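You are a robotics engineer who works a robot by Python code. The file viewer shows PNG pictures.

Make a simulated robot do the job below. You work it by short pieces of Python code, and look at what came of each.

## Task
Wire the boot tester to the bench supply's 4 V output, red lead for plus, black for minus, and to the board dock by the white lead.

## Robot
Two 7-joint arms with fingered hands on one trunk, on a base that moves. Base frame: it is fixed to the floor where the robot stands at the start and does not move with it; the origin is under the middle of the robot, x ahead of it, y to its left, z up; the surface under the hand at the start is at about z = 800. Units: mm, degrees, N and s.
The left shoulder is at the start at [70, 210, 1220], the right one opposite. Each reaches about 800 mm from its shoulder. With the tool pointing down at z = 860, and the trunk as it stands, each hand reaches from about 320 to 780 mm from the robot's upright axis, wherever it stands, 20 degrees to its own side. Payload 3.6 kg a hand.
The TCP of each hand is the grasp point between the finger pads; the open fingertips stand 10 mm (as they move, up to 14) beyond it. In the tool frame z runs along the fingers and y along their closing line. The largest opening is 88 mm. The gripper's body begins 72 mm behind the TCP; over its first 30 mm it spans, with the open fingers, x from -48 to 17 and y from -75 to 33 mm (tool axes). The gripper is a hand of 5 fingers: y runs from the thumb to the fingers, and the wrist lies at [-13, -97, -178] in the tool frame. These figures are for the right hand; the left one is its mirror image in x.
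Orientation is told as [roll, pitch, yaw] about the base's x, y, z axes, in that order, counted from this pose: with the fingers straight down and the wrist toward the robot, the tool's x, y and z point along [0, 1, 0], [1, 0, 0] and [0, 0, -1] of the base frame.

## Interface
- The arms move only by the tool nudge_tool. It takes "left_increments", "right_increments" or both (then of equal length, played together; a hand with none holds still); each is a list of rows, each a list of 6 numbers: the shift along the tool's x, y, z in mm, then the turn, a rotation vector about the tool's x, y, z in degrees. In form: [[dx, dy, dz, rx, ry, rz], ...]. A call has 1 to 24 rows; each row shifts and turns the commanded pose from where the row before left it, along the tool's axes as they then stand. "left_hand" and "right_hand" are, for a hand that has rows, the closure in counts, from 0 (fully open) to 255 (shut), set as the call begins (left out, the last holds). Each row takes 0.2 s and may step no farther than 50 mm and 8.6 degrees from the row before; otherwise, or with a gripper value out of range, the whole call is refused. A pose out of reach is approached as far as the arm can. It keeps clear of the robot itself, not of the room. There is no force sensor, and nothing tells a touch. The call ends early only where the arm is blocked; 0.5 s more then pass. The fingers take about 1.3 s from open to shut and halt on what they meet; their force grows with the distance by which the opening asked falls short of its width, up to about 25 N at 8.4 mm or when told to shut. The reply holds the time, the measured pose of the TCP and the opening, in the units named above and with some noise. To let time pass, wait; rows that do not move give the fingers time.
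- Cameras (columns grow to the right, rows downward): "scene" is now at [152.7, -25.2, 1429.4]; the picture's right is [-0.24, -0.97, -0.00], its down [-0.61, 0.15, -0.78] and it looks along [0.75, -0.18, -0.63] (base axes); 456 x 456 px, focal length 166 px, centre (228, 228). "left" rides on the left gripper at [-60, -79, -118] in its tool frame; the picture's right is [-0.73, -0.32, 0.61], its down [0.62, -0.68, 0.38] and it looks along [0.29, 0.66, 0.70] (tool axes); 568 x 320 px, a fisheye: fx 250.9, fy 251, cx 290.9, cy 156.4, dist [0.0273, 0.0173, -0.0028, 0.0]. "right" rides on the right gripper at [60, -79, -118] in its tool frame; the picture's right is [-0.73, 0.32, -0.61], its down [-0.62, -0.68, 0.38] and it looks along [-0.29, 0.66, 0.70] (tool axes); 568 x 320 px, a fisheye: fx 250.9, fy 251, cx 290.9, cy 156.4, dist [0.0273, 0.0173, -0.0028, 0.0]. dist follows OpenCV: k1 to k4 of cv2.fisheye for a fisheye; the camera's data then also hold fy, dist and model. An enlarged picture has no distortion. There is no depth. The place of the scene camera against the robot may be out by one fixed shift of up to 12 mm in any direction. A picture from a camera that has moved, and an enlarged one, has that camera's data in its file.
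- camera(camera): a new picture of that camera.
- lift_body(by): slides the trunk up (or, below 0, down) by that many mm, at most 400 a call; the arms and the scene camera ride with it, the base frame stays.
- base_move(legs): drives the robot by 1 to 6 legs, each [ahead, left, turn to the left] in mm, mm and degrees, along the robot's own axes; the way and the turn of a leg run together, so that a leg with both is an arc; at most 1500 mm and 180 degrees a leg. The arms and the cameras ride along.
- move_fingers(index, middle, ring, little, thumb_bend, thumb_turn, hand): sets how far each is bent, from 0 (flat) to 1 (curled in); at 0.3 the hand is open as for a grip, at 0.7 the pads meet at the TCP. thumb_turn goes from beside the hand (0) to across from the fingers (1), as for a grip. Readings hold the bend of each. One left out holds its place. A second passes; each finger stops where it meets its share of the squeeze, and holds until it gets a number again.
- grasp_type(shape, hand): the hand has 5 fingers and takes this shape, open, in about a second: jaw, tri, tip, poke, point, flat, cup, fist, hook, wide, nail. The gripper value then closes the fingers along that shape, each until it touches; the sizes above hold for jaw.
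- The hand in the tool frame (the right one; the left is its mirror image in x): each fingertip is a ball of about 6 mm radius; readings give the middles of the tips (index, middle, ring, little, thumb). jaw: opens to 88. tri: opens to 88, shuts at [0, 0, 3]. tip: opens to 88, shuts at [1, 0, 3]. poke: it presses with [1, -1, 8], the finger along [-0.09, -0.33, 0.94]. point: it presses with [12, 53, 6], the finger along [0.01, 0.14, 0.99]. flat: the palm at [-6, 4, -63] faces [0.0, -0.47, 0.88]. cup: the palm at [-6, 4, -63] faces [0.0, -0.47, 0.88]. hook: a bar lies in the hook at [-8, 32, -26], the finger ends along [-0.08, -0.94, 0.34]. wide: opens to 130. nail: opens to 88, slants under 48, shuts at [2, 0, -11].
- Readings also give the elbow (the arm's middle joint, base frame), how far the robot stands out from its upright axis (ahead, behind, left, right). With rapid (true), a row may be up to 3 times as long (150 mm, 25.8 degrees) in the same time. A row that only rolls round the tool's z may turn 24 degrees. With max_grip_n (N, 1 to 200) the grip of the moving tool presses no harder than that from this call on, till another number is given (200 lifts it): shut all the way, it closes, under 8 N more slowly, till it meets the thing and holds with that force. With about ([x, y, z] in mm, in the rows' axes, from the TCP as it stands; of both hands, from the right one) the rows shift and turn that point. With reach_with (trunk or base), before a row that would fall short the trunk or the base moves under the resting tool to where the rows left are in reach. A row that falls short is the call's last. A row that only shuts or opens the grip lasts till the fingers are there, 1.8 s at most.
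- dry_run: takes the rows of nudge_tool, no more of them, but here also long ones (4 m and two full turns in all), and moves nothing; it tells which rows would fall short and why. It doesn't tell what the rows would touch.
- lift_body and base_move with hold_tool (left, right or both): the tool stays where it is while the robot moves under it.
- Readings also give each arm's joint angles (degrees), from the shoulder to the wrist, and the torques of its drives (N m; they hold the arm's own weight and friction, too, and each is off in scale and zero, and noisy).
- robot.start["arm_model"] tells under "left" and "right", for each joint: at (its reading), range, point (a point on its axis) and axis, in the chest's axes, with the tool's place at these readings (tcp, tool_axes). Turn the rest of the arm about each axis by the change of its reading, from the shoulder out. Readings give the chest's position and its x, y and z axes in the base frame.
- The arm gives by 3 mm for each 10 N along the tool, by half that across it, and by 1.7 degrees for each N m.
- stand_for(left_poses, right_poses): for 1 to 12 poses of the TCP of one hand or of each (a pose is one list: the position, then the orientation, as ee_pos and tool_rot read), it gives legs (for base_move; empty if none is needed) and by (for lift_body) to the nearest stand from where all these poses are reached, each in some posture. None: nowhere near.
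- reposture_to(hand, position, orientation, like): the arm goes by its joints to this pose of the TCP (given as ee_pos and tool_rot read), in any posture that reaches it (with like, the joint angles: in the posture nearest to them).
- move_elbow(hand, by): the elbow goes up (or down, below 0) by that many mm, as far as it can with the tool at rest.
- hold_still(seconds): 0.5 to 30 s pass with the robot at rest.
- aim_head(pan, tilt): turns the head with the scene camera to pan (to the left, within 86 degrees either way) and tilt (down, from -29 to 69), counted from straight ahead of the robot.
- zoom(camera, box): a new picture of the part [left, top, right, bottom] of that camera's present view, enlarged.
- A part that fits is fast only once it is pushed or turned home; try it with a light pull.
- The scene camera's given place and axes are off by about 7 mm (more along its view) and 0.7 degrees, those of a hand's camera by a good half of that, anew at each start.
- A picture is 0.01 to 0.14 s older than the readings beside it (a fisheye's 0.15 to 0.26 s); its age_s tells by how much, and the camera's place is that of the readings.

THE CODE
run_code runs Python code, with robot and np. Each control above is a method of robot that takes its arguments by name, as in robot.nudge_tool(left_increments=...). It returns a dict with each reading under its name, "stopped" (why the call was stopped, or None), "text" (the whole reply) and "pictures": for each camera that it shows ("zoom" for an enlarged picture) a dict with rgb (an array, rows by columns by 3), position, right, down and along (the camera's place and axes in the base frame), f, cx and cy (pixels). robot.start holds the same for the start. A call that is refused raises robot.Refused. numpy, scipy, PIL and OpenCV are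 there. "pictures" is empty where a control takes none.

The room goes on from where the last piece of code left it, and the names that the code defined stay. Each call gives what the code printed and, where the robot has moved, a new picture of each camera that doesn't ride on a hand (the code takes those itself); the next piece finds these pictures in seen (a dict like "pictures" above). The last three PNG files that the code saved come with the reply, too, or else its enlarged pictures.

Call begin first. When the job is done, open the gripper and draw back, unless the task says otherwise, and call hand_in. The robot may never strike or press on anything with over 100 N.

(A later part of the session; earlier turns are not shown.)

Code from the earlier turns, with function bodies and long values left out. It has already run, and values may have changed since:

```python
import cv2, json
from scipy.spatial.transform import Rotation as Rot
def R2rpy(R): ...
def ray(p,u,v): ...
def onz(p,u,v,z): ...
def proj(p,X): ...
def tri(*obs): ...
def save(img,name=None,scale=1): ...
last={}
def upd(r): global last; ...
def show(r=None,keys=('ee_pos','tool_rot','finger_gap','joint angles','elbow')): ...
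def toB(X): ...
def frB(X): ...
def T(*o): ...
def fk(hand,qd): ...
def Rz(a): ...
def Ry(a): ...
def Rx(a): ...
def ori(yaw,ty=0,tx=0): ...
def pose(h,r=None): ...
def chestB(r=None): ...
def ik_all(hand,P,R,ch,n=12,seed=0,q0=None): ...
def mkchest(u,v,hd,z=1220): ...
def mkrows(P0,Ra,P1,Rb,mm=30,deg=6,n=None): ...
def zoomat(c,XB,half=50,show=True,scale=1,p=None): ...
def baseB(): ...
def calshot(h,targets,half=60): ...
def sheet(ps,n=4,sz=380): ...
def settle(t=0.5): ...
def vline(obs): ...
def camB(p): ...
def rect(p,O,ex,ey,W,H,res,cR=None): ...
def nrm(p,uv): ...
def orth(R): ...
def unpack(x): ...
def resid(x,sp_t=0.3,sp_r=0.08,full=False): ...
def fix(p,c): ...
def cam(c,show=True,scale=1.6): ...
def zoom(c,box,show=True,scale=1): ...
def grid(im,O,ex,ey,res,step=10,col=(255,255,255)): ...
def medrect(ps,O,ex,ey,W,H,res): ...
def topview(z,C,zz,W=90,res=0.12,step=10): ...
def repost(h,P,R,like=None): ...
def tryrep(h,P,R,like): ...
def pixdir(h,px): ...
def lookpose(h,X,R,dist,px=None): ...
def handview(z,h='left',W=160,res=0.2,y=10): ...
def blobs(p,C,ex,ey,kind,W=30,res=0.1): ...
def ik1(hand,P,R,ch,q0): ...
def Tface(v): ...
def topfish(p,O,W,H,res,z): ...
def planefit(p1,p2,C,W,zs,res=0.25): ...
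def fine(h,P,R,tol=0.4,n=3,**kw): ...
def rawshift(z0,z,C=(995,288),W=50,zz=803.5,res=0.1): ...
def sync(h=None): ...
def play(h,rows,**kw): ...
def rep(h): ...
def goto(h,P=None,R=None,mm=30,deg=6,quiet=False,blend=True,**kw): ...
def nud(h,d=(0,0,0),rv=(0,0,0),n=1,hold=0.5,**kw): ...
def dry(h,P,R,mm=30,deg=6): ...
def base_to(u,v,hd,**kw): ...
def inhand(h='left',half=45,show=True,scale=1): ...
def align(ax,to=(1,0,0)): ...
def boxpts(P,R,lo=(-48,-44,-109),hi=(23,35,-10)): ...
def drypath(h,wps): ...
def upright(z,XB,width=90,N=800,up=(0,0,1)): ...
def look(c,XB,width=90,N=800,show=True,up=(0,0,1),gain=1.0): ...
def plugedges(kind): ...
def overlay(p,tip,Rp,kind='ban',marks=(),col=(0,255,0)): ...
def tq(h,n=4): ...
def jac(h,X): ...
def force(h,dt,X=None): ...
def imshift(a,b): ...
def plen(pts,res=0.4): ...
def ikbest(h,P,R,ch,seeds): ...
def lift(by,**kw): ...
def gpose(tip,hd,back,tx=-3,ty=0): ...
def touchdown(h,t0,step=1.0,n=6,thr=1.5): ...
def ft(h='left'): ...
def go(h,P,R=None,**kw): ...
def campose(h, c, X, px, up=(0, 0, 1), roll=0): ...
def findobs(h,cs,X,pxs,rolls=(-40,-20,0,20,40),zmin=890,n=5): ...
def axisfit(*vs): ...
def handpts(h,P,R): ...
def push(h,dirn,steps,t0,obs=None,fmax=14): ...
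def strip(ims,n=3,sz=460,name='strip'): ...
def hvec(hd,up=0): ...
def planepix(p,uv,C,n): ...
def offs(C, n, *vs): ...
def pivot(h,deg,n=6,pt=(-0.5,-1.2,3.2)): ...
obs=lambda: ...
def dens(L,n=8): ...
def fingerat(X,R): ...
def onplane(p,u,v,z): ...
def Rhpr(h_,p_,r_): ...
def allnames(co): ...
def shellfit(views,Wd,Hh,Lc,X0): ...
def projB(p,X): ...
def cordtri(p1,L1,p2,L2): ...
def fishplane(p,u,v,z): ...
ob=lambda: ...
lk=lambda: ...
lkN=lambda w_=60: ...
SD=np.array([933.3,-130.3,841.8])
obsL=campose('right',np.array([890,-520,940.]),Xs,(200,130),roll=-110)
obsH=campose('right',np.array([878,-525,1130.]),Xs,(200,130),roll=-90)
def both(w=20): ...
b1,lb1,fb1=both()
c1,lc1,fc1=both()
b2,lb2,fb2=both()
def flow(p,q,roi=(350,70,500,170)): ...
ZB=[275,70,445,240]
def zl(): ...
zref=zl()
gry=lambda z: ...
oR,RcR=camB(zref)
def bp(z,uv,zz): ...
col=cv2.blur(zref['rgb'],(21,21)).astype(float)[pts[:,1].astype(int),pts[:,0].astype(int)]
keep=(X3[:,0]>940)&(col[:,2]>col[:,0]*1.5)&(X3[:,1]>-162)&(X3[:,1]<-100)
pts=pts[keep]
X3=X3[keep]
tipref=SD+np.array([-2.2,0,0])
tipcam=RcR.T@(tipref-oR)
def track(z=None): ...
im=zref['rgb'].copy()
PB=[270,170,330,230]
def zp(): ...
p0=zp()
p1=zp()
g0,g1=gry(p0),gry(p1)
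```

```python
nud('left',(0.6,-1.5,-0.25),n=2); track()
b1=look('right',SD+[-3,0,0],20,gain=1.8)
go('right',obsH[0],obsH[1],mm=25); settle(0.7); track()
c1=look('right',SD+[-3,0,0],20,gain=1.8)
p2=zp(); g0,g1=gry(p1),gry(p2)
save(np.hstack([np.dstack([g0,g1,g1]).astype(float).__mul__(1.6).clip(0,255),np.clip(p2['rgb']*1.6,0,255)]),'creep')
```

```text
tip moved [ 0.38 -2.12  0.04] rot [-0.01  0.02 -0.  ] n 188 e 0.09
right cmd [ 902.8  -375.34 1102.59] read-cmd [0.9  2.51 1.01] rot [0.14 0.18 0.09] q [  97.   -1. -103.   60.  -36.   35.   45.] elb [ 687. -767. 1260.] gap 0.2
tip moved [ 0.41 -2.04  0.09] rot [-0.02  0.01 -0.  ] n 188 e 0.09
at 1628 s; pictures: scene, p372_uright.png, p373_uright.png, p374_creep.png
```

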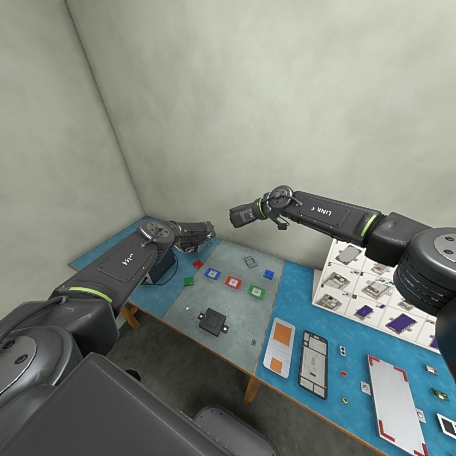

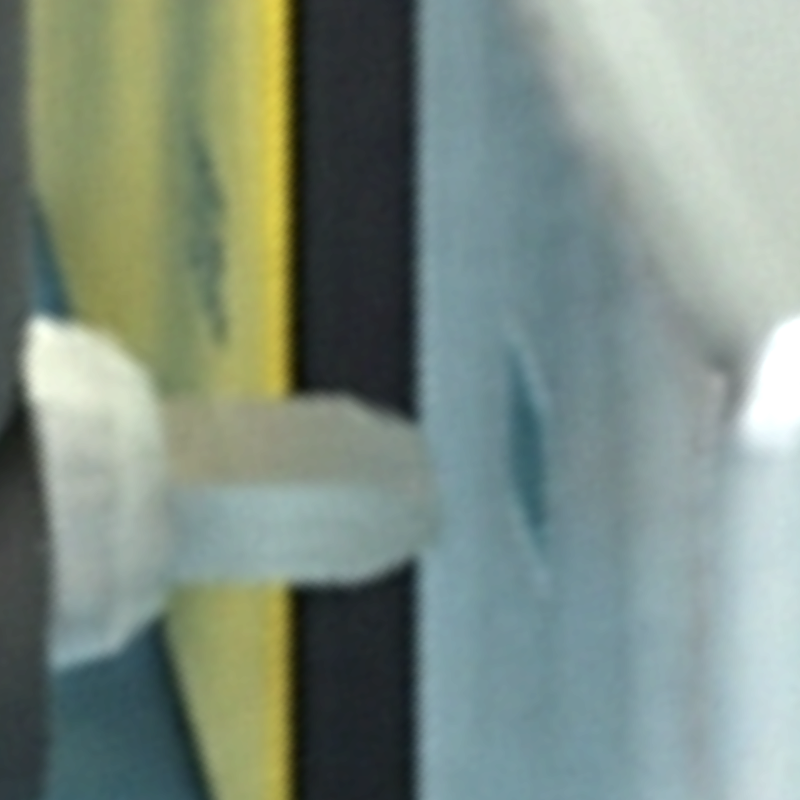

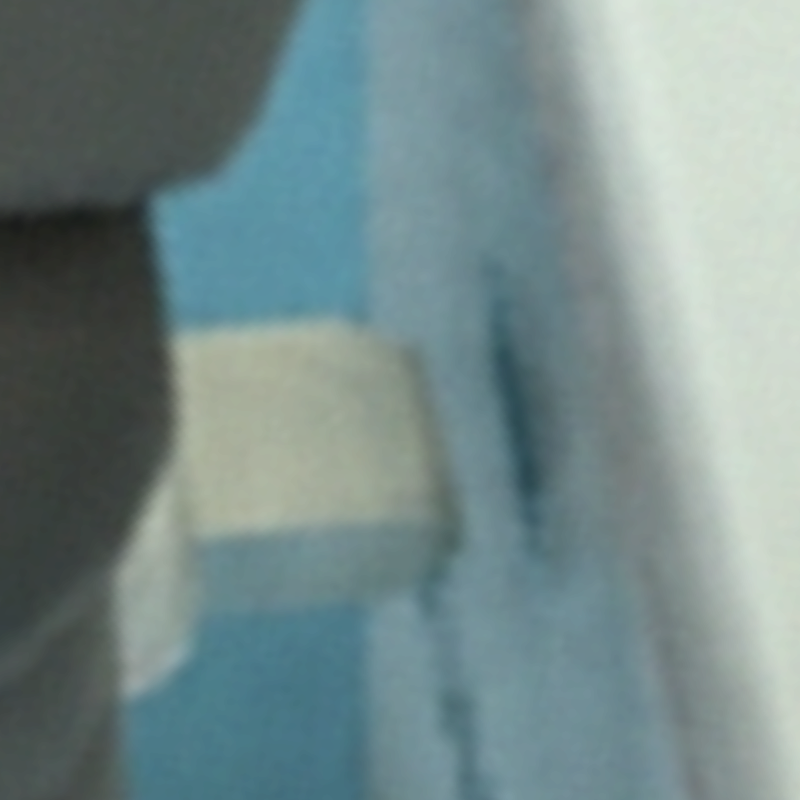

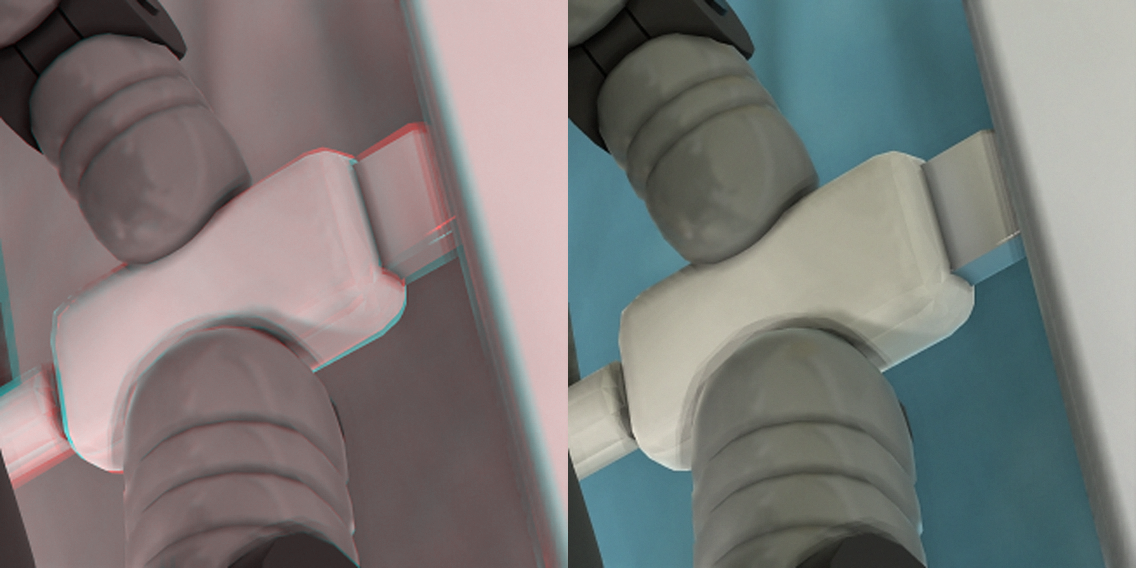

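```python
PP=np.array([[355,160],[378,268],[325,150],[60,368],[240,325],[245,420],[250,185],[150,262]],np.float32)
def pflow(z,ref=None):
    ref=ref or p2
    q,st,er=cv2.calcOpticalFlowPyrLK(gry(ref),gry(z),PP,None,winSize=(31,31),maxLevel=3)
    return np.round(q-PP,1)
for i in range(6):
    settle(0.5); z_=zp(); print(pflow(z_).tolist(), last['left_bend'], last['left_finger_gap'])
c2=look('right',SD+[-3,0,0],20,gain=1.8)
go('right',obsL[0],obsL[1],mm=25); settle(0.5)
for i in range(3):
    settle(0.5); z_=zp(); print(pflow(z_).tolist(), last['left_bend'], last['left_finger_gap'])
track()
b2=look('right',SD+[-3,0,0],20,gain=1.8)
```

```text
[[0.30000001192092896, -0.30000001192092896], [0.699999988079071, -0.8999999761581421], [-0.20000000298023224, -0.5], [-0.800000011920929, -1.100000023841858], [6.599999904632568, 1.5], [0.10000000149011612, 0.30000001192092896], [-2.0, 0.6000000238418579], [-4.800000190734863, 0.4000000059604645]] [0.75, 1.0, 1.0, 1.0, 0.5, 1.0] 5.5
[[0.30000001192092896, -0.30000001192092896], [0.6000000238418579, -0.800000011920929], [-0.20000000298023224, -0.5], [-0.699999988079071, -1.0], [6.199999809265137, 1.399999976158142], [-0.0, 0.20000000298023224], [-1.899999976158142, 0.5], [-4.300000190734863, 0.30000001192092896]] [0.75, 1.0, 1.0, 1.0, 0.5, 1.0] 5.5
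[[0.5, -0.4000000059604645], [0.800000011920929, -1.600000023841858], [-0.20000000298023224, -0.699999988079071], [-1.100000023841858, -1.5], [10.0, 2.5], [0.10000000149011612, 0.30000001192092896], [-3.5999999046325684, 1.399999976158142], [-9.600000381469727, 1.2000000476837158]] [0.75, 1.0, 1.0, 1.0, 0.5, 1.0] 5.5
[[0.4000000059604645, -0.30000001192092896], [0.800000011920929, -1.2999999523162842], [-0.20000000298023224, -0.6000000238418579], [-1.0, -1.2999999523162842], [8.600000381469727, 2.0999999046325684], [0.10000000149011612, 0.30000001192092896], [-2.9000000953674316, 1.100000023841858], [-6.599999904632568, 0.6000000238418579]] [0.75, 1.0, 1.0, 1.0, 0.5, 1.0] 5.5
[[0.4000000059604645, -0.30000001192092896], [0.699999988079071, -1.0], [-0.20000000298023224, -0.5], [-0.800000011920929, -1.100000023841858], [7.300000190734863, 1.7000000476837158], [0.20000000298023224, 0.30000001192092896], [-2.4000000953674316, 0.800000011920929], [-5.300000190734863, 0.4000000059604645]] [0.75, 1.0, 1.0, 1.0, 0.5, 1.0] 5.5
[[0.6000000238418579, -0.4000000059604645], [0.10000000149011612, -4.699999809265137], [-0.30000001192092896, -0.800000011920929], [-1.7000000476837158, -2.5999999046325684], [12.699999809265137, 3.4000000953674316], [0.5, 0.4000000059604645], [-5.400000095367432, 2.5], [-68.30000305175781, 19.5]] [0.75, 1.0, 1.0, 1.0, 0.5, 1.0] 5.5
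right cmd [ 887.21 -368.68  969.32] read-cmd [-0.72  1.05 -1.22] rot [-0.06 -0.07  0.07] q [ 59.   0. -77.  53. -40.  36. -15.] elb [ 650. -771. 1076.] gap 0.2
[[0.30000001192092896, -0.4000000059604645], [0.699999988079071, -1.2000000476837158], [-0.10000000149011612, -0.6000000238418579], [-0.6000000238418579, -0.800000011920929], [6.0, 1.2000000476837158], [0.5, 0.10000000149011612], [-1.7000000476837158, 0.4000000059604645], [-3.700000047683716, 0.20000000298023224]] [0.75, 1.0, 1.0, 1.0, 0.5, 1.0] 5.5
[[0.4000000059604645, -0.4000000059604645], [0.699999988079071, -1.5], [-0.20000000298023224, -0.6000000238418579], [-0.699999988079071, -0.8999999761581421], [7.400000095367432, 1.600000023841858], [0.4000000059604645, 0.20000000298023224], [-2.200000047683716, 0.6000000238418579], [-4.699999809265137, 0.30000001192092896]] [0.75, 1.0, 1.0, 1.0, 0.5, 1.0] 5.5
[[0.699999988079071, -0.6000000238418579], [0.4000000059604645, -5.5], [22.200000762939453, -5.900000095367432], [-1.899999976158142, -2.799999952316284], [15.300000190734863, 4.300000190734863], [1.0, 0.4000000059604645], [-7.0, 3.5], [-83.0, 19.799999237060547]] [0.75, 1.0, 1.0, 1.0, 0.5, 1.0] 5.5
tip moved [ 0.43 -2.08  0.08] rot [-0.02  0.01  0.  ] n 188 e 0.1
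at 1635 s; pictures: scene, p375_uright.png, p376_uright.png
```

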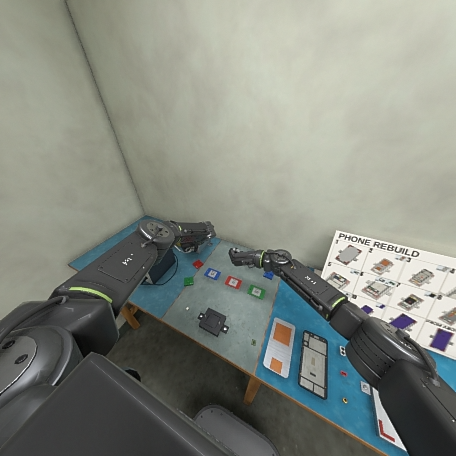

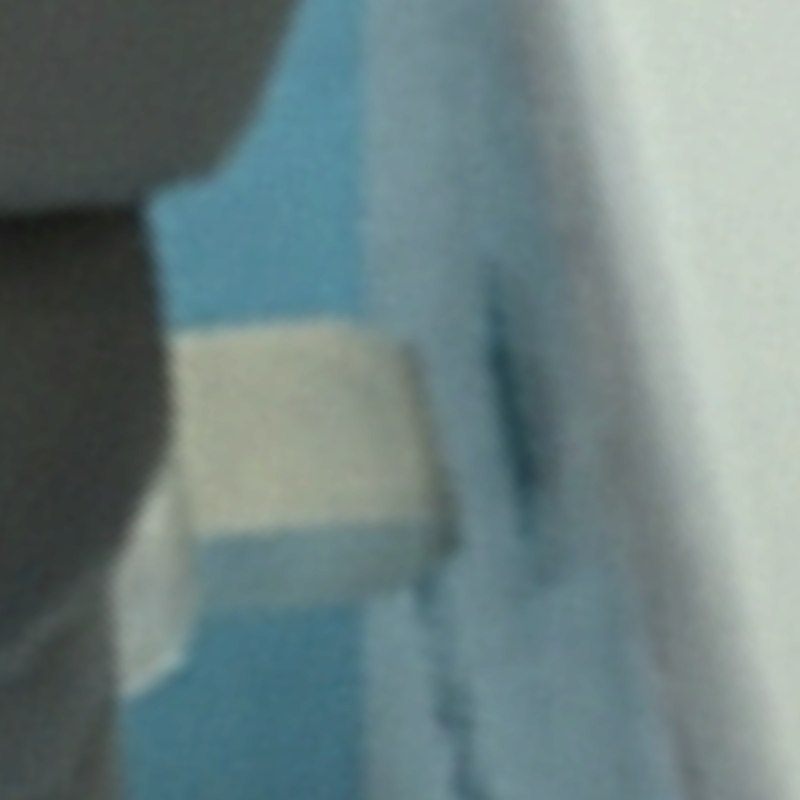

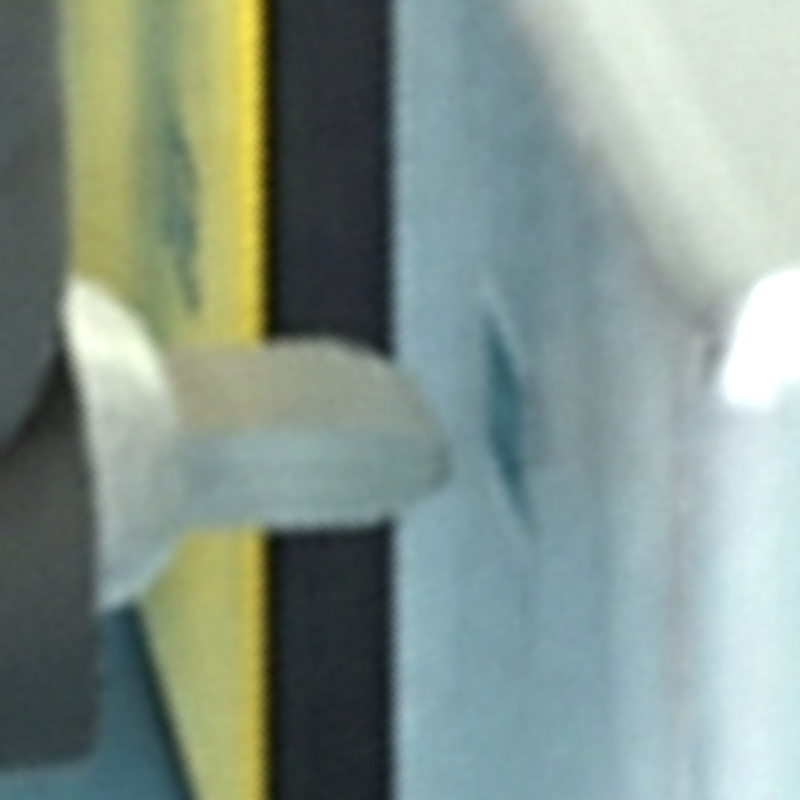

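```python
nud('left',(1.0,0.3,0.5),n=1)
ims=[];
for i in range(3):
    ims.append(look('right',SD+[-3,0,0],20,gain=1.8,show=False)['rgb']); print(pflow(zp())[:4].tolist(),last['left_bend'],last['left_finger_gap']); settle(0.6)
track(); strip(ims)
b2=look('right',SD+[-3,0,0],20,gain=1.8)
```

```text
[[0.4000000059604645, -0.10000000149011612], [1.0, -1.600000023841858], [-0.5, -0.6000000238418579], [-4.0, -2.5]] [0.75, 1.0, 1.0, 1.0, 0.5, 1.0] 5.7
[[0.10000000149011612, -0.0], [0.4000000059604645, -0.699999988079071], [-0.30000001192092896, -0.20000000298023224], [-3.0999999046325684, -1.2999999523162842]] [0.75, 1.0, 1.0, 1.0, 0.5, 1.0] 5.7
[[0.4000000059604645, -0.10000000149011612], [1.0, -1.5], [-0.4000000059604645, -0.5], [-3.799999952316284, -2.0999999046325684]] [0.75, 1.0, 1.0, 1.0, 0.5, 1.0] 5.7
tip moved [ 1.36 -1.29  0.23] rot [-0.01  0.02  0.  ] n 189 e 0.08
at 1638 s; pictures: scene, p377_strip.png, p378_uright.png
```

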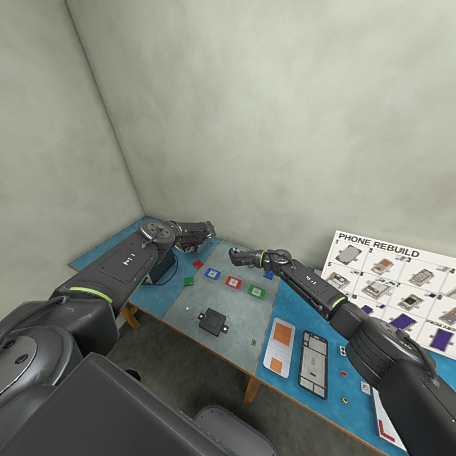

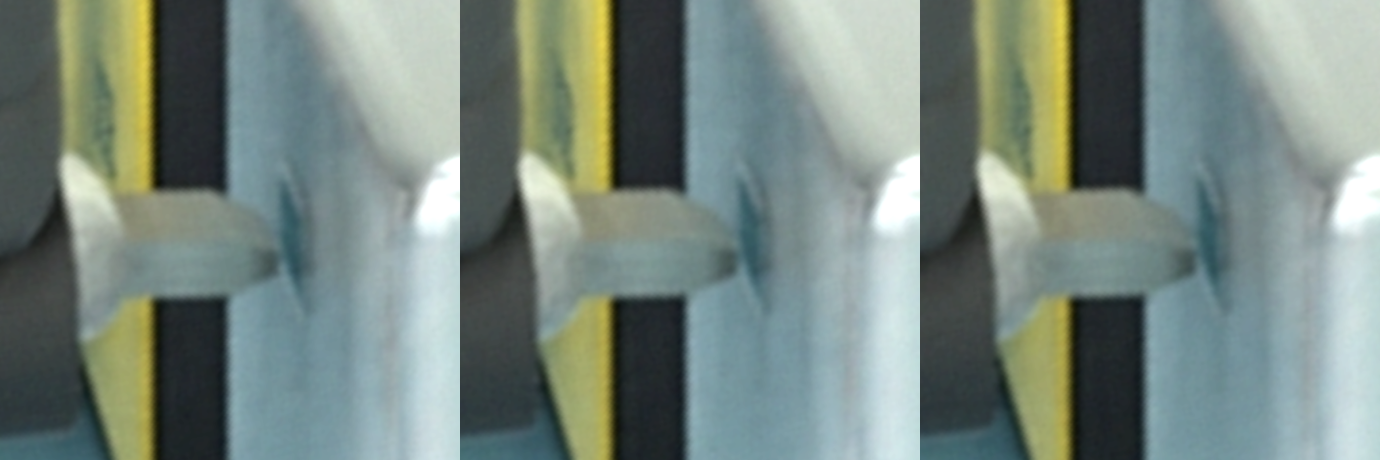

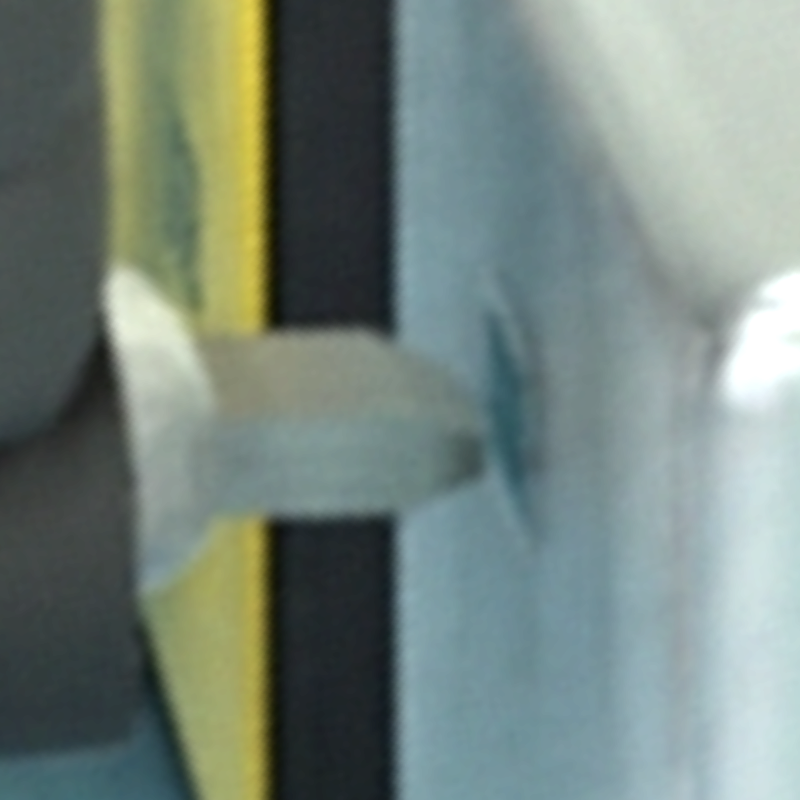

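```python
nud('left',(0,-0.1,0.4),n=1); track()
t0=tq('left')
def ob():
    track(); return look('right',SD+[-5,0,0],28,gain=1.8,show=False)
dC=hvec(-0.7,0)
ims=push('left',dC,[1.2,1.2,1.2],t0,ob,7)
strip(ims); save(np.clip(zp()['rgb']*1.6,0,255),'pl')
```

```text
tip moved [ 1.74 -1.8   0.29] rot [-0.03  0.03  0.01] n 188 e 0.12
cmd [ 913.81 -128.51  833.58] read-cmd [-0.69 -0.26  0.62] F [ 0.12 -0.07 -0.17] ([[-3.5, 7.3, -10.3], [7.3, -1.8, -48.9], [-0.6, -12.2, -11.4]], 5.1)
tip moved [ 3.25 -2.12  0.69] rot [-0.03 -0.01 -0.02] n 188 e 0.19
cmd [ 915.01 -128.53  833.58] read-cmd [-1.2   0.76  0.52] F [ 2.97  0.15 -0.9 ] ([[-3.5, 7.3, -10.3], [7.3, -1.8, -48.9], [-0.6, -12.2, -11.4]], 5.1)
tip moved [ 4.29 -1.26  0.49] rot [-0.04 -0.02 -0.04] n 188 e 0.15
cmd [ 916.21 -128.54  833.58] read-cmd [-2.01  1.45  1.32] F [ 5.02 -0.36 -0.51] ([[-3.5, 7.3, -10.3], [7.3, -1.8, -48.9], [1.1, -12.1, -12.0]], 5.1)
tip moved [ 4.76 -1.01  0.3 ] rot [-0.02 -0.04  0.02] n 188 e 0.15
at 1646 s; pictures: scene, p379_strip.png, p380_pl.png
```

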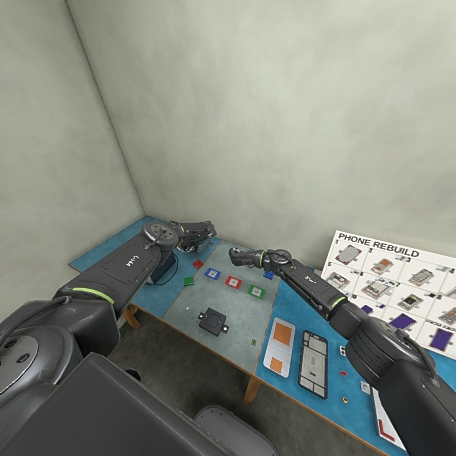

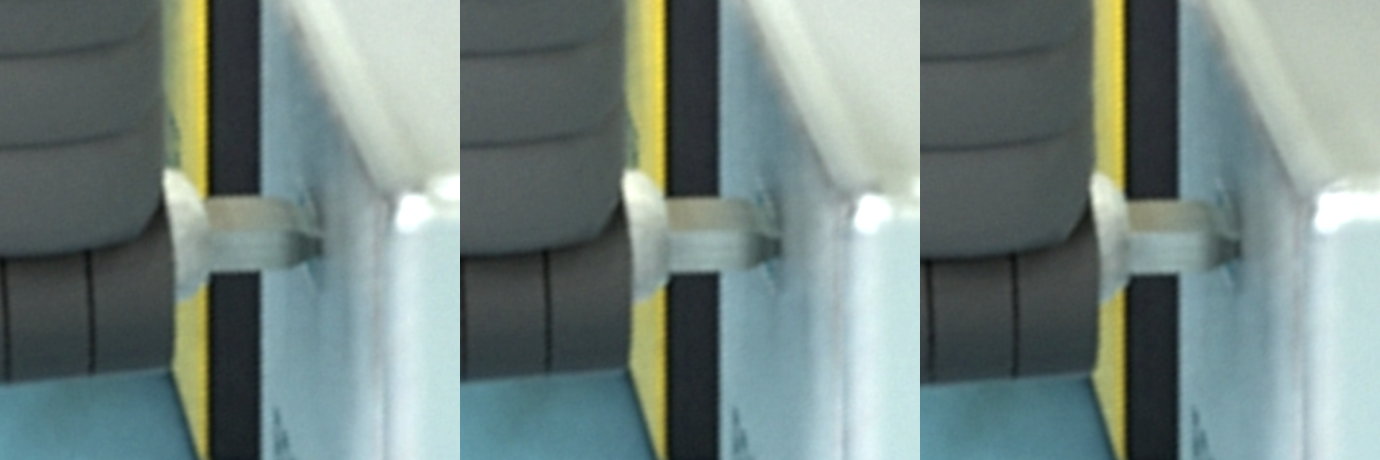

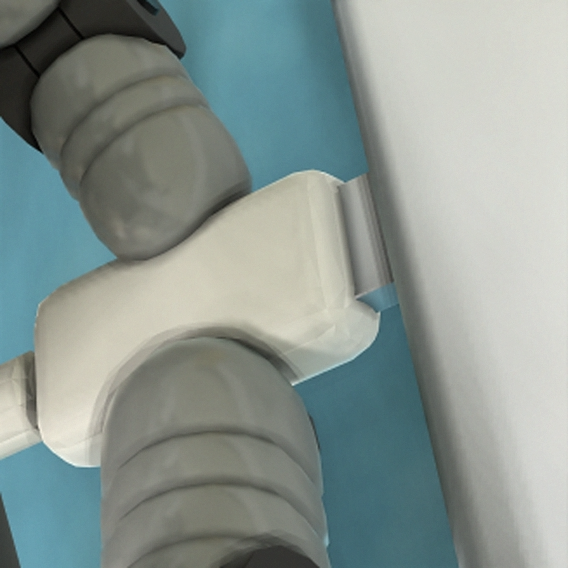

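```python
nud('left',-dC*3.5,n=2); settle(0.5); track()
b2=look('right',SD+[-3,0,0],20,gain=1.8)
go('right',obsH[0],obsH[1],mm=25); settle(0.7); track()
c2=look('right',SD+[-3,0,0],20,gain=1.8)
p3=zp(); g0,g1=gry(p2),gry(p3)
save(np.hstack([np.dstack([g0,g1,g1]).astype(float).__mul__(1.6).clip(0,255),np.clip(p3['rgb']*1.6,0,255)]),'creep')
```

```text
tip moved [ 2.4  -2.13 -0.03] rot [-0.02  0.02 -0.02] n 188 e 0.15
right cmd [ 902.8  -375.34 1102.59] read-cmd [-0.43 -1.94 -0.99] rot [-0.04 -0.05 -0.21] q [  97.    0. -103.   61.  -37.   35.   46.] elb [ 687. -775. 1262.] gap 0.2
tip moved [ 2.22 -1.98 -0.06] rot [-0.02  0.01 -0.01] n 188 e 0.14
at 1650 s; pictures: scene, p381_uright.png, p382_uright.png, p383_creep.png
```

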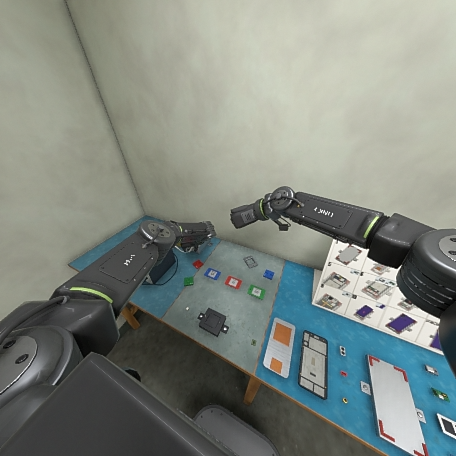

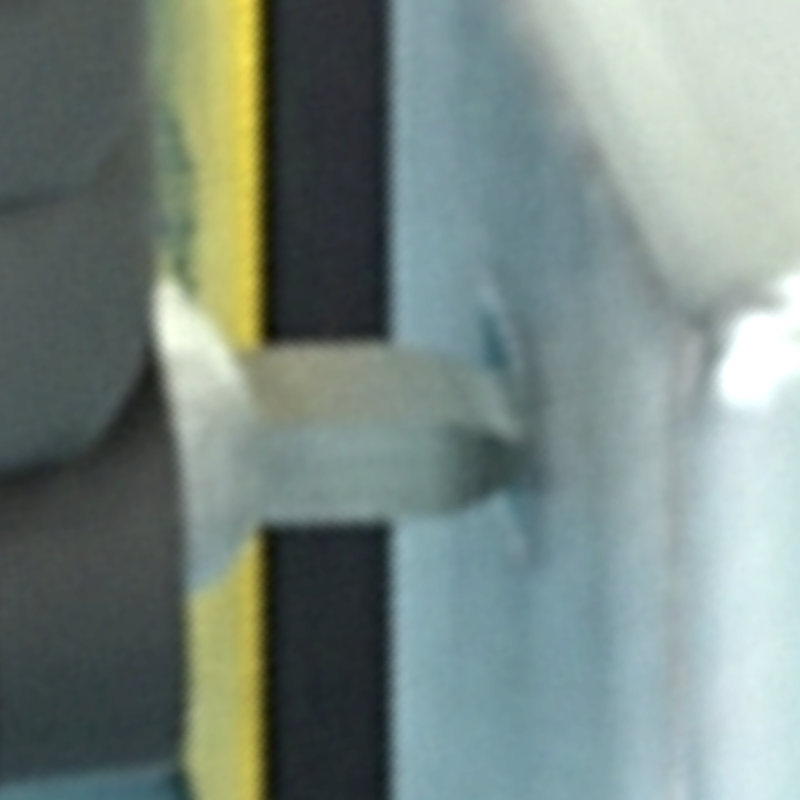

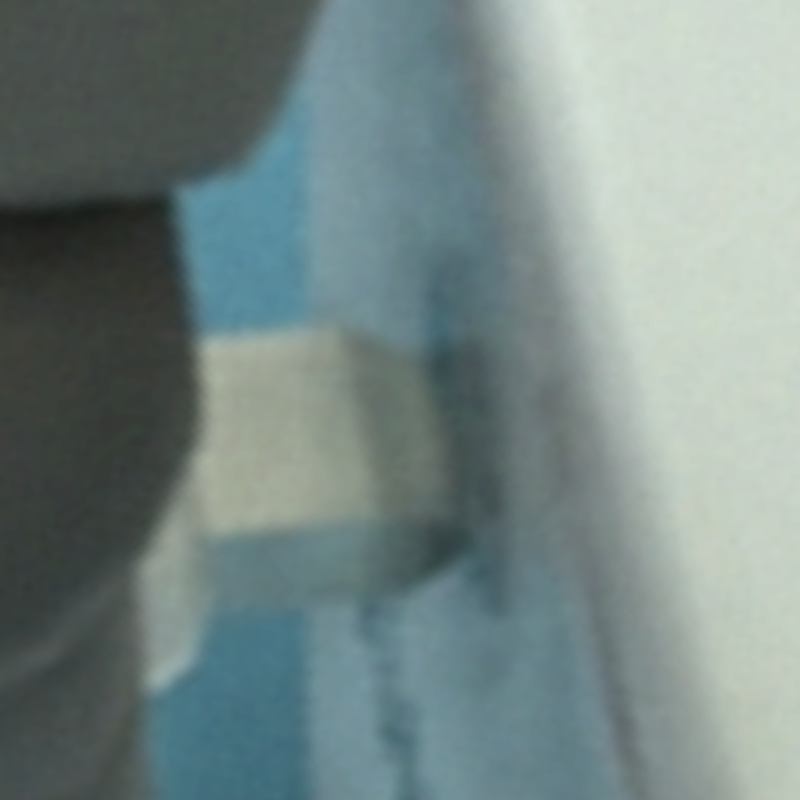

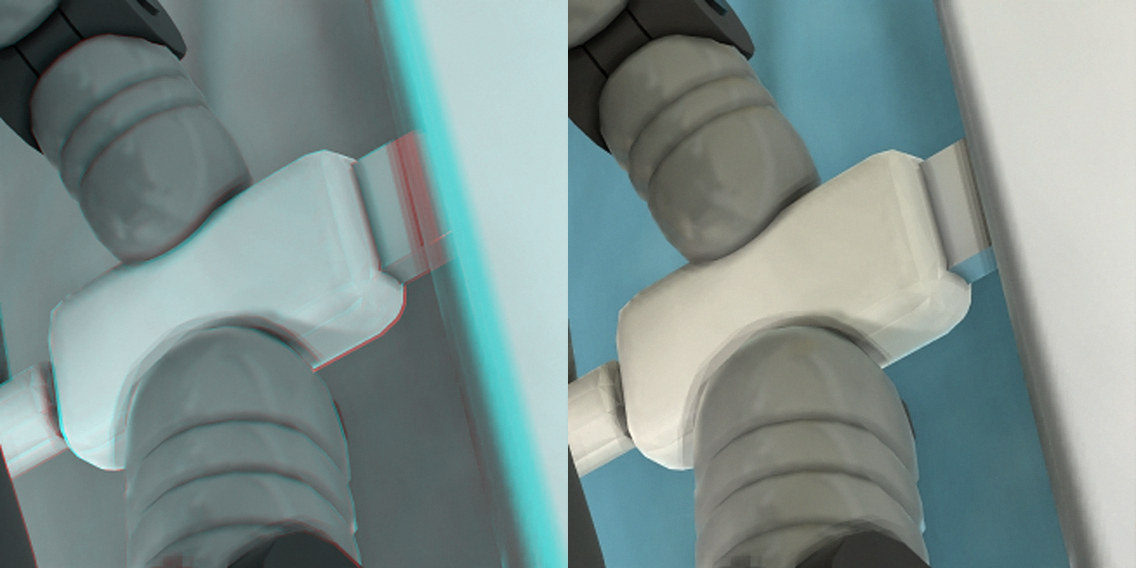

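```python
nud('left',-dC*3.0+np.array([0,1.2,0]),n=2); settle(0.7); dtr=track()
zA=zoom('left',[280,110,360,190],False); zB=zoom('left',[285,170,375,260],False)
zl_=zl()
def ortho(z,zz,u0,u1,v0,v1,s=10):
    vv,uu=np.meshgrid(np.arange(v1,v0,-1/s),np.arange(u1,u0,-1/s))
    uv,_=projB(z,np.stack([uu,vv,np.full_like(uu,zz)],-1)); uv=(uv-.5).astype(np.float32)
    return cv2.remap(z['rgb'],uv[...,0],uv[...,1],cv2.INTER_CUBIC)
oa=ortho(zl_,855.5,900,975,-175,-85); ob_=ortho(zl_,843.05,900,975,-175,-85)
save(np.clip(oa*1.5,0,255),'top'); save(np.clip(ob_*1.5,0,255),'plug'); print(camB(zl_)[0])
c2=look('right',SD+[-3,0,0],20,gain=1.8)
```

```text
tip moved [-0.63 -0.67  0.06] rot [-0.02  0.01  0.01] n 189 e 0.04
[ 973.2  -205.25  947.41]
at 1652 s; pictures: scene, p384_top.png, p385_plug.png, p386_uright.png
```

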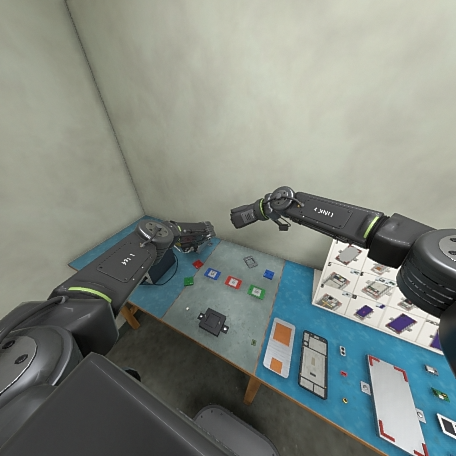

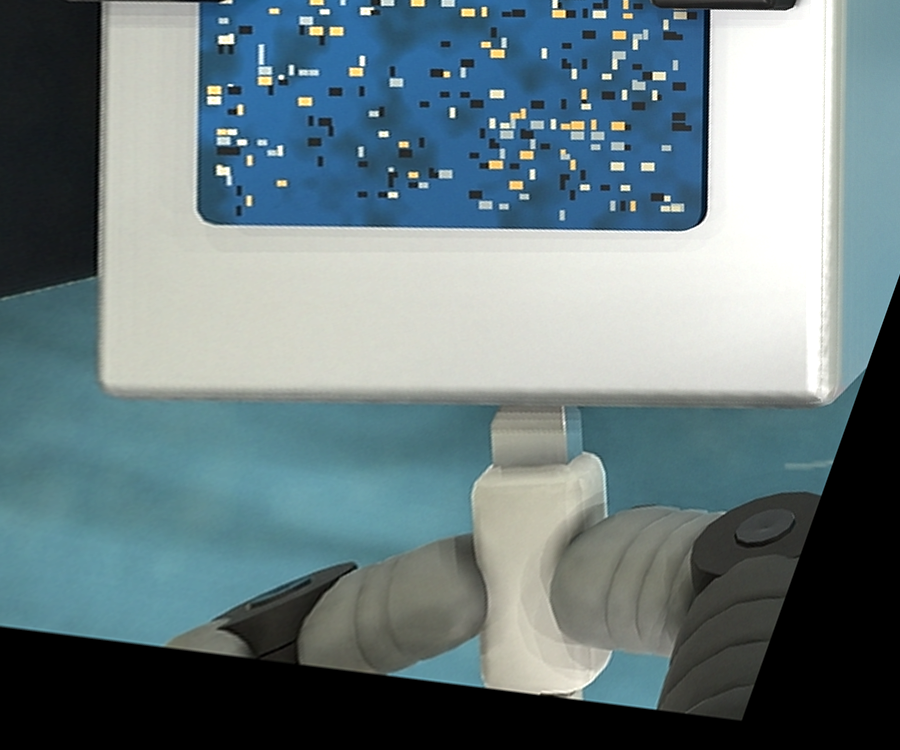

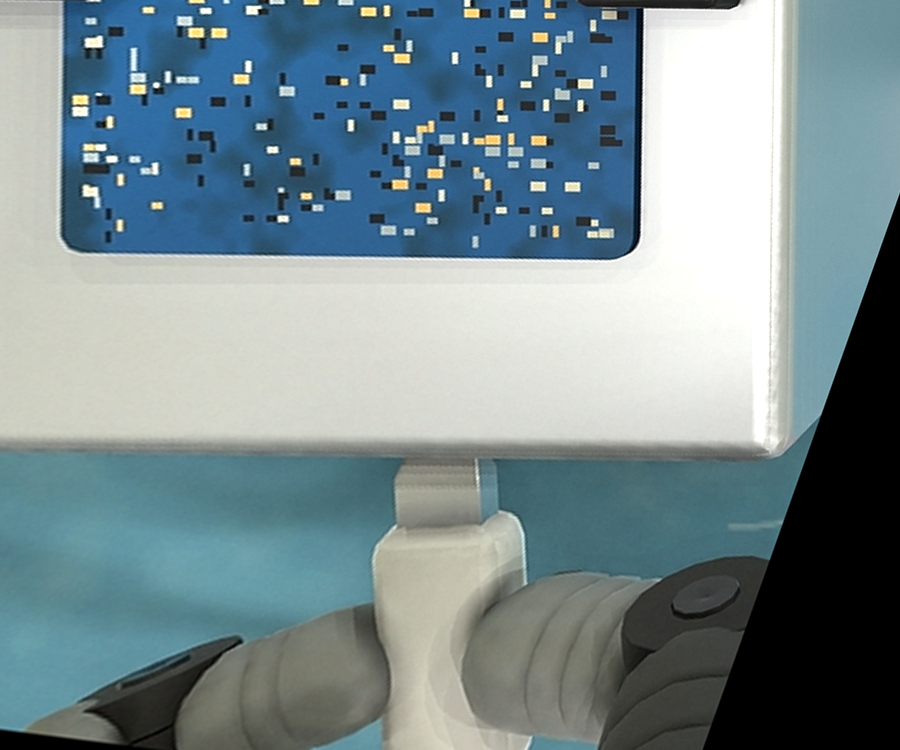

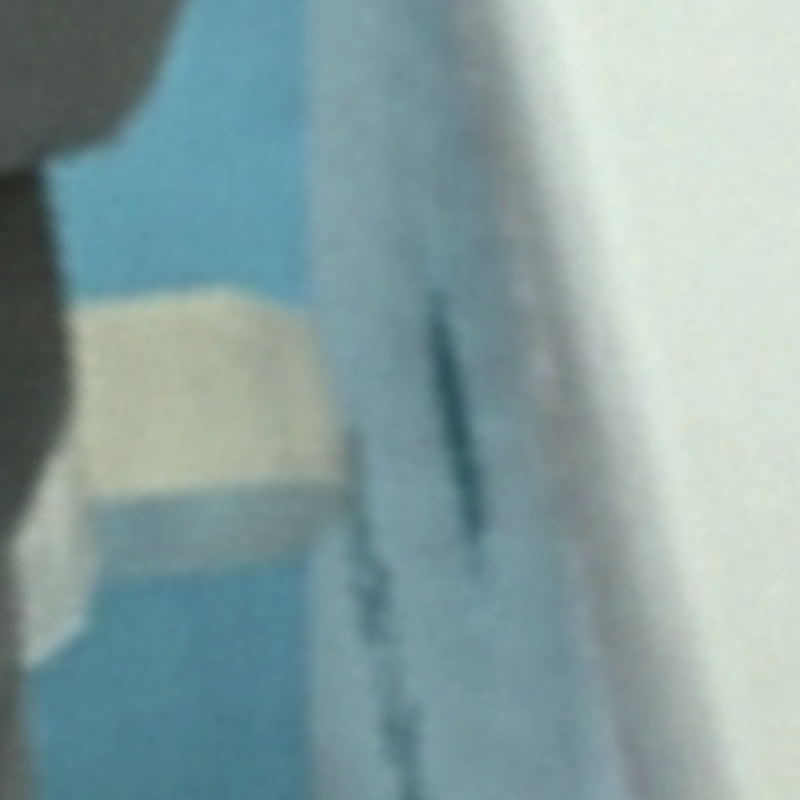

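```python
import os
print(os.getcwd()); print(' '.join(sorted(f for f in os.listdir('.') if f.endswith('.png'))))
cands=[]
for k,v in list(globals().items()):
    if isinstance(v,dict) and 'rgb' in v and 'position' in v and 'f' in v:
        try:
            o_,Rc=camB(v); uv=projB(v,SD)[0]; H_,W_=v['rgb'].shape[:2]; D=np.linalg.norm(SD-o_)
            if 0<uv[0]<W_ and 0<uv[1]<H_ and (SD-o_)@Rc[:,2]>0: cands.append((round(v['f']/D,1),k,np.round((SD-o_)/D,2).tolist()))
        except Exception as e: pass
print(sorted(cands,reverse=True)[:60])
```

```text
/workdir/runs/start0
p001_left.png p002_right.png p003_zleft.png p004_zleft.png p005_left.png p006_right.png p007_zleft.png p008_zright.png p009_zscene.png p010_zscene.png p011_zscene.png p012_zscene.png p013_l.png p014_r.png p015_sheet.png p016_sheet.png p017_scene.png p018_left.png p019_tester.png p020_dock.png p021_top.png p022_left.png p023_left.png p024_plugs.png p025_zleft.png p026_right.png p027_hand.png p028_hand.png p029_side.png p030_ttop.png p031_hand.png p032_side.png p033_left.png p034_zscene.png p035_left.png p036_left.png p037_left.png p038_left.png p039_red.png p040_map.png p041_left.png p042_red.png p043_left.png p044_red.png p045_x.png p046_zleft.png p047_zleft.png p048_zleft.png p049_zscene.png p050_zleft.png p051_zleft.png p052_zscene.png p053_right.png p054_zright.png p055_zleft.png p056_zright.png p057_right.png p058_zright.png p059_zleft.png p060_r.png p061_l.png p062_uright.png p063_r.png p064_l.png p065_l.png p066_left.png p067_uright.png p068_before.png p069_after.png p070_released.png p071_zscene.png p072_left.png p073_map.png p074_uleft.png p075_uleft.png p076_right.png p077_top.png p078_uleft.png p079_right.png p080_top.png p081_top.png p082_right.png p083_top.png p084_left.png p085_red.png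 p086_zleft.png p087_zleft.png p088_zleft.png p089_zleft.png p090_zleft.png p091_zscene.png p092_zscene.png p093_zscene.png p094_left.png p095_right.png p096_uright.png p097_uright.png p098_uright.png p099_zscene.png p100_zscene.png p101_left.png p102_right.png p103_uright.png p104_uleft.png p105_r.png p106_l.png p107_l.png p108_r1.png p109_r2.png p110_l.png p111_strip.png p112_strip.png p113_strip.png p114_uright.png p115_uright.png p116_uleft.png p117_uright.png p118_uleft.png p119_uleft.png p120_strip.png p121_uleft.png p122_strip.png p123_strip.png p124_uright.png p125_left.png p126_map.png p127_red.png p128_red.png p129_left.png p130_zleft.png p131_uright.png p132_zleft.png p133_zleft.png p134_zleft.png p135_uright.png p136_uleft.png p137_zscene.png p138_r1.png p139_l.png p140_r2.png p141_strip.png p142_strip.png p143_strip.png p144_left.png p145_map.png p146_uright.png p147_left.png p148_map.png p149_top.png p150_left.png p151_top.png p152_zscene.png p153_left.png p154_blk.png p155_z.png p156_strip.png p157_zscene.png p158_zscene.png p159_uright.png p160_zscene.png p161_uright.png p162_strip.png p163_zscene.png p164_scene.png p165_right.png p166_left.png p167_s.png p168_r.png p169_l.png p170_uleft.png p171_uright.png p172_uright.png p173_zscene.png p174_left.png p175_l.png p176_right.png p177_r.png p178_left.png p179_right.png p180_zscene.png p181_l.png p182_r.png p183_left.png p184_right.png p185_zscene.png p186_l.png p187_r.png p188_left.png p189_right.png p190_zscene.png p191_l.png p192_r.png p193_left.png p194_right.png p195_zscene.png p196_l.png p197_r.png p198_uleft.png p199_uright.png p200_zscene.png p201_left.png p202_right.png p203_zscene.png p204_l.png p205_r.png p206_left.png p207_right.png p208_zscene.png p209_l.png p210_r.png p211_uleft.png p212_uright.png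 p213_uright.png p214_uleft.png p215_uright.png p216_uleft.png p217_uright.png p218_zscene.png p219_strip.png p220_zscene.png p221_uleft.png p222_uright.png p223_uleft.png p224_uright.png p225_uleft.png p226_uright.png p227_uleft.png p228_uright.png p229_zscene.png p230_uright.png p231_uright.png p232_strip.png p233_strip.png p234_strip.png p235_strip.png p236_uright.png p237_zscene.png p238_uleft.png p239_uright.png p240_uleft.png p241_uright.png p242_strip.png p243_uleft.png p244_uright.png p245_uleft.png p246_uright.png p247_uleft.png p248_uright.png p249_strip.png p250_uleft.png p251_uright.png p252_uleft.png p253_uright.png p254_uleft.png p255_uright.png p256_uleft.png p257_uright.png p258_uleft.png p259_uright.png p260_uleft.png p261_uright.png p262_uleft.png p263_uright.png p264_uleft.png p265_uright.png p266_strip.png p267_strip.png p268_strip.png p269_uright.png p270_zscene.png p271_left.png p272_l.png p273_left.png p274_l.png p275_uleft.png p276_uleft.png p277_uleft.png p278_uleft.png p279_uleft.png p280_strip.png p281_uleft.png p282_uright.png p283_zscene.png p284_uleft.png p285_uright.png p286_zscene.png p287_uleft.png p288_uright.png p294_right.png p295_uright.png p296_uright.png p297_uright.png p298_uright.png p299_strip.png p300_strip.png p301_strip.png p302_strip.png p303_strip.png p304_uright.png p305_strip.png p306_uright.png p307_uleft.png p308_zscene.png p309_uleft.png p310_strip.png p311_left.png p312_l.png p313_left.png p314_l.png p315_zscene.png p316_uright.png p317_uright.png p318_uright.png p319_uright.png p320_uscene.png p321_uscene.png p322_left.png p323_l.png p324_uleft.png p325_uleft.png p326_uleft.png p327_uleft.png p328_uright.png p329_uleft.png p330_uright.png p331_uright.png p332_uright.png p333_uright.png p334_uright.png p335_uright.png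 p336_strip.png p337_strip.png p338_strip.png p339_uleft.png p340_uscene.png p341_uleft.png p342_uleft.png p343_uleft.png p344_strip.png p345_uleft.png p346_.png p347_strip.png p348_strip.png p349_.png p350_uright.png p351_uscene.png p352_strip.png p353_left.png p354_l.png p355_strip.png p356_uleft.png p357_uright.png p358_uleft.png p359_uright.png p360_uright.png p361_uright.png p362_uright.png p363_uleft.png p364_left.png p365_b1.png p366_c1.png p367_b2.png p368_ref.png p369_strip.png p370_uright.png p371_creep.png p372_uright.png p373_uright.png p374_creep.png p375_uright.png p376_uright.png p377_strip.png p378_uright.png p379_strip.png p380_pl.png p381_uright.png p382_uright.png p383_creep.png p384_top.png p385_plug.png p386_uright.png
[(np.float64(40.0), 'r_', [0.11, 0.97, -0.23]), (np.float64(40.0), 'c2', [0.12, 0.81, -0.58]), (np.float64(40.0), 'c1', [0.11, 0.8, -0.58]), (np.float64(40.0), 'b2', [0.11, 0.97, -0.23]), (np.float64(40.0), 'b1', [0.11, 0.97, -0.23]), (np.float64(28.5), 'p', [0.12, 0.81, -0.58]), (np.float64(28.5), 'c', [0.12, 0.81, -0.58]), (np.float64(28.5), 'b', [0.11, 0.97, -0.24]), (np.float64(27.3), 'a', [-0.29, 0.56, -0.78]), (np.float64(20.3), 'l', [-0.3, 0.56, -0.77]), (np.float64(15.6), 'p1', [-0.3, 0.56, -0.77]), (np.float64(15.6), 'p0', [-0.3, 0.56, -0.77]), (np.float64(15.5), 'z_', [-0.3, 0.57, -0.76]), (np.float64(15.5), 'p2', [-0.3, 0.57, -0.76]), (np.float64(15.4), 'p3', [-0.31, 0.57, -0.76]), (np.float64(15.3), 'lc1', [-0.3, 0.56, -0.77]), (np.float64(15.3), 'lb2', [-0.3, 0.56, -0.77]), (np.float64(15.3), 'lb1', [-0.3, 0.56, -0.77]), (np.float64(12.7), 'zA', [-0.29, 0.55, -0.78]), (np.float64(10.5), 'zB', [-0.29, 0.55, -0.78]), (np.float64(5.3), 'zref', [-0.3, 0.56, -0.77]), (np.float64(5.3), 'zl_', [-0.29, 0.55, -0.78]), (np.float64(4.9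), 'ur', [0.36, 0.9, -0.26]), (np.float64(2.9), 'sx', [0.41, 0.02, -0.91]), (np.float64(1.8), 'fc1', [-0.3, 0.56, -0.77]), (np.float64(1.8), 'fb2', [-0.3, 0.56, -0.77]), (np.float64(1.8), 'fb1', [-0.3, 0.56, -0.77]), (np.float64(1.4), 'zr1', [0.68, 0.11, -0.73]), (np.float64(1.3), 'zl1', [0.49, -0.29, -0.82]), (np.float64(1.1), 'pr0', [0.11, 0.82, -0.56]), (np.float64(0.8), 'pr', [0.13, 0.93, -0.34]), (np.float64(0.7), 'zs', [0.59, 0.31, -0.75]), (np.float64(0.6), 'zs1', [0.72, -0.15, -0.68]), (np.float64(0.5), 'pl2', [0.78, -0.33, -0.53]), (np.float64(0.2), 'sc', [0.72, -0.1, -0.69]), (np.float64(0.2), 's0', [0.79, -0.16, -0.59]), (np.float64(0.2), 'ps', [0.59, 0.31, -0.75])]
at 1652 s; pictures: none, as the robot has not moved
```

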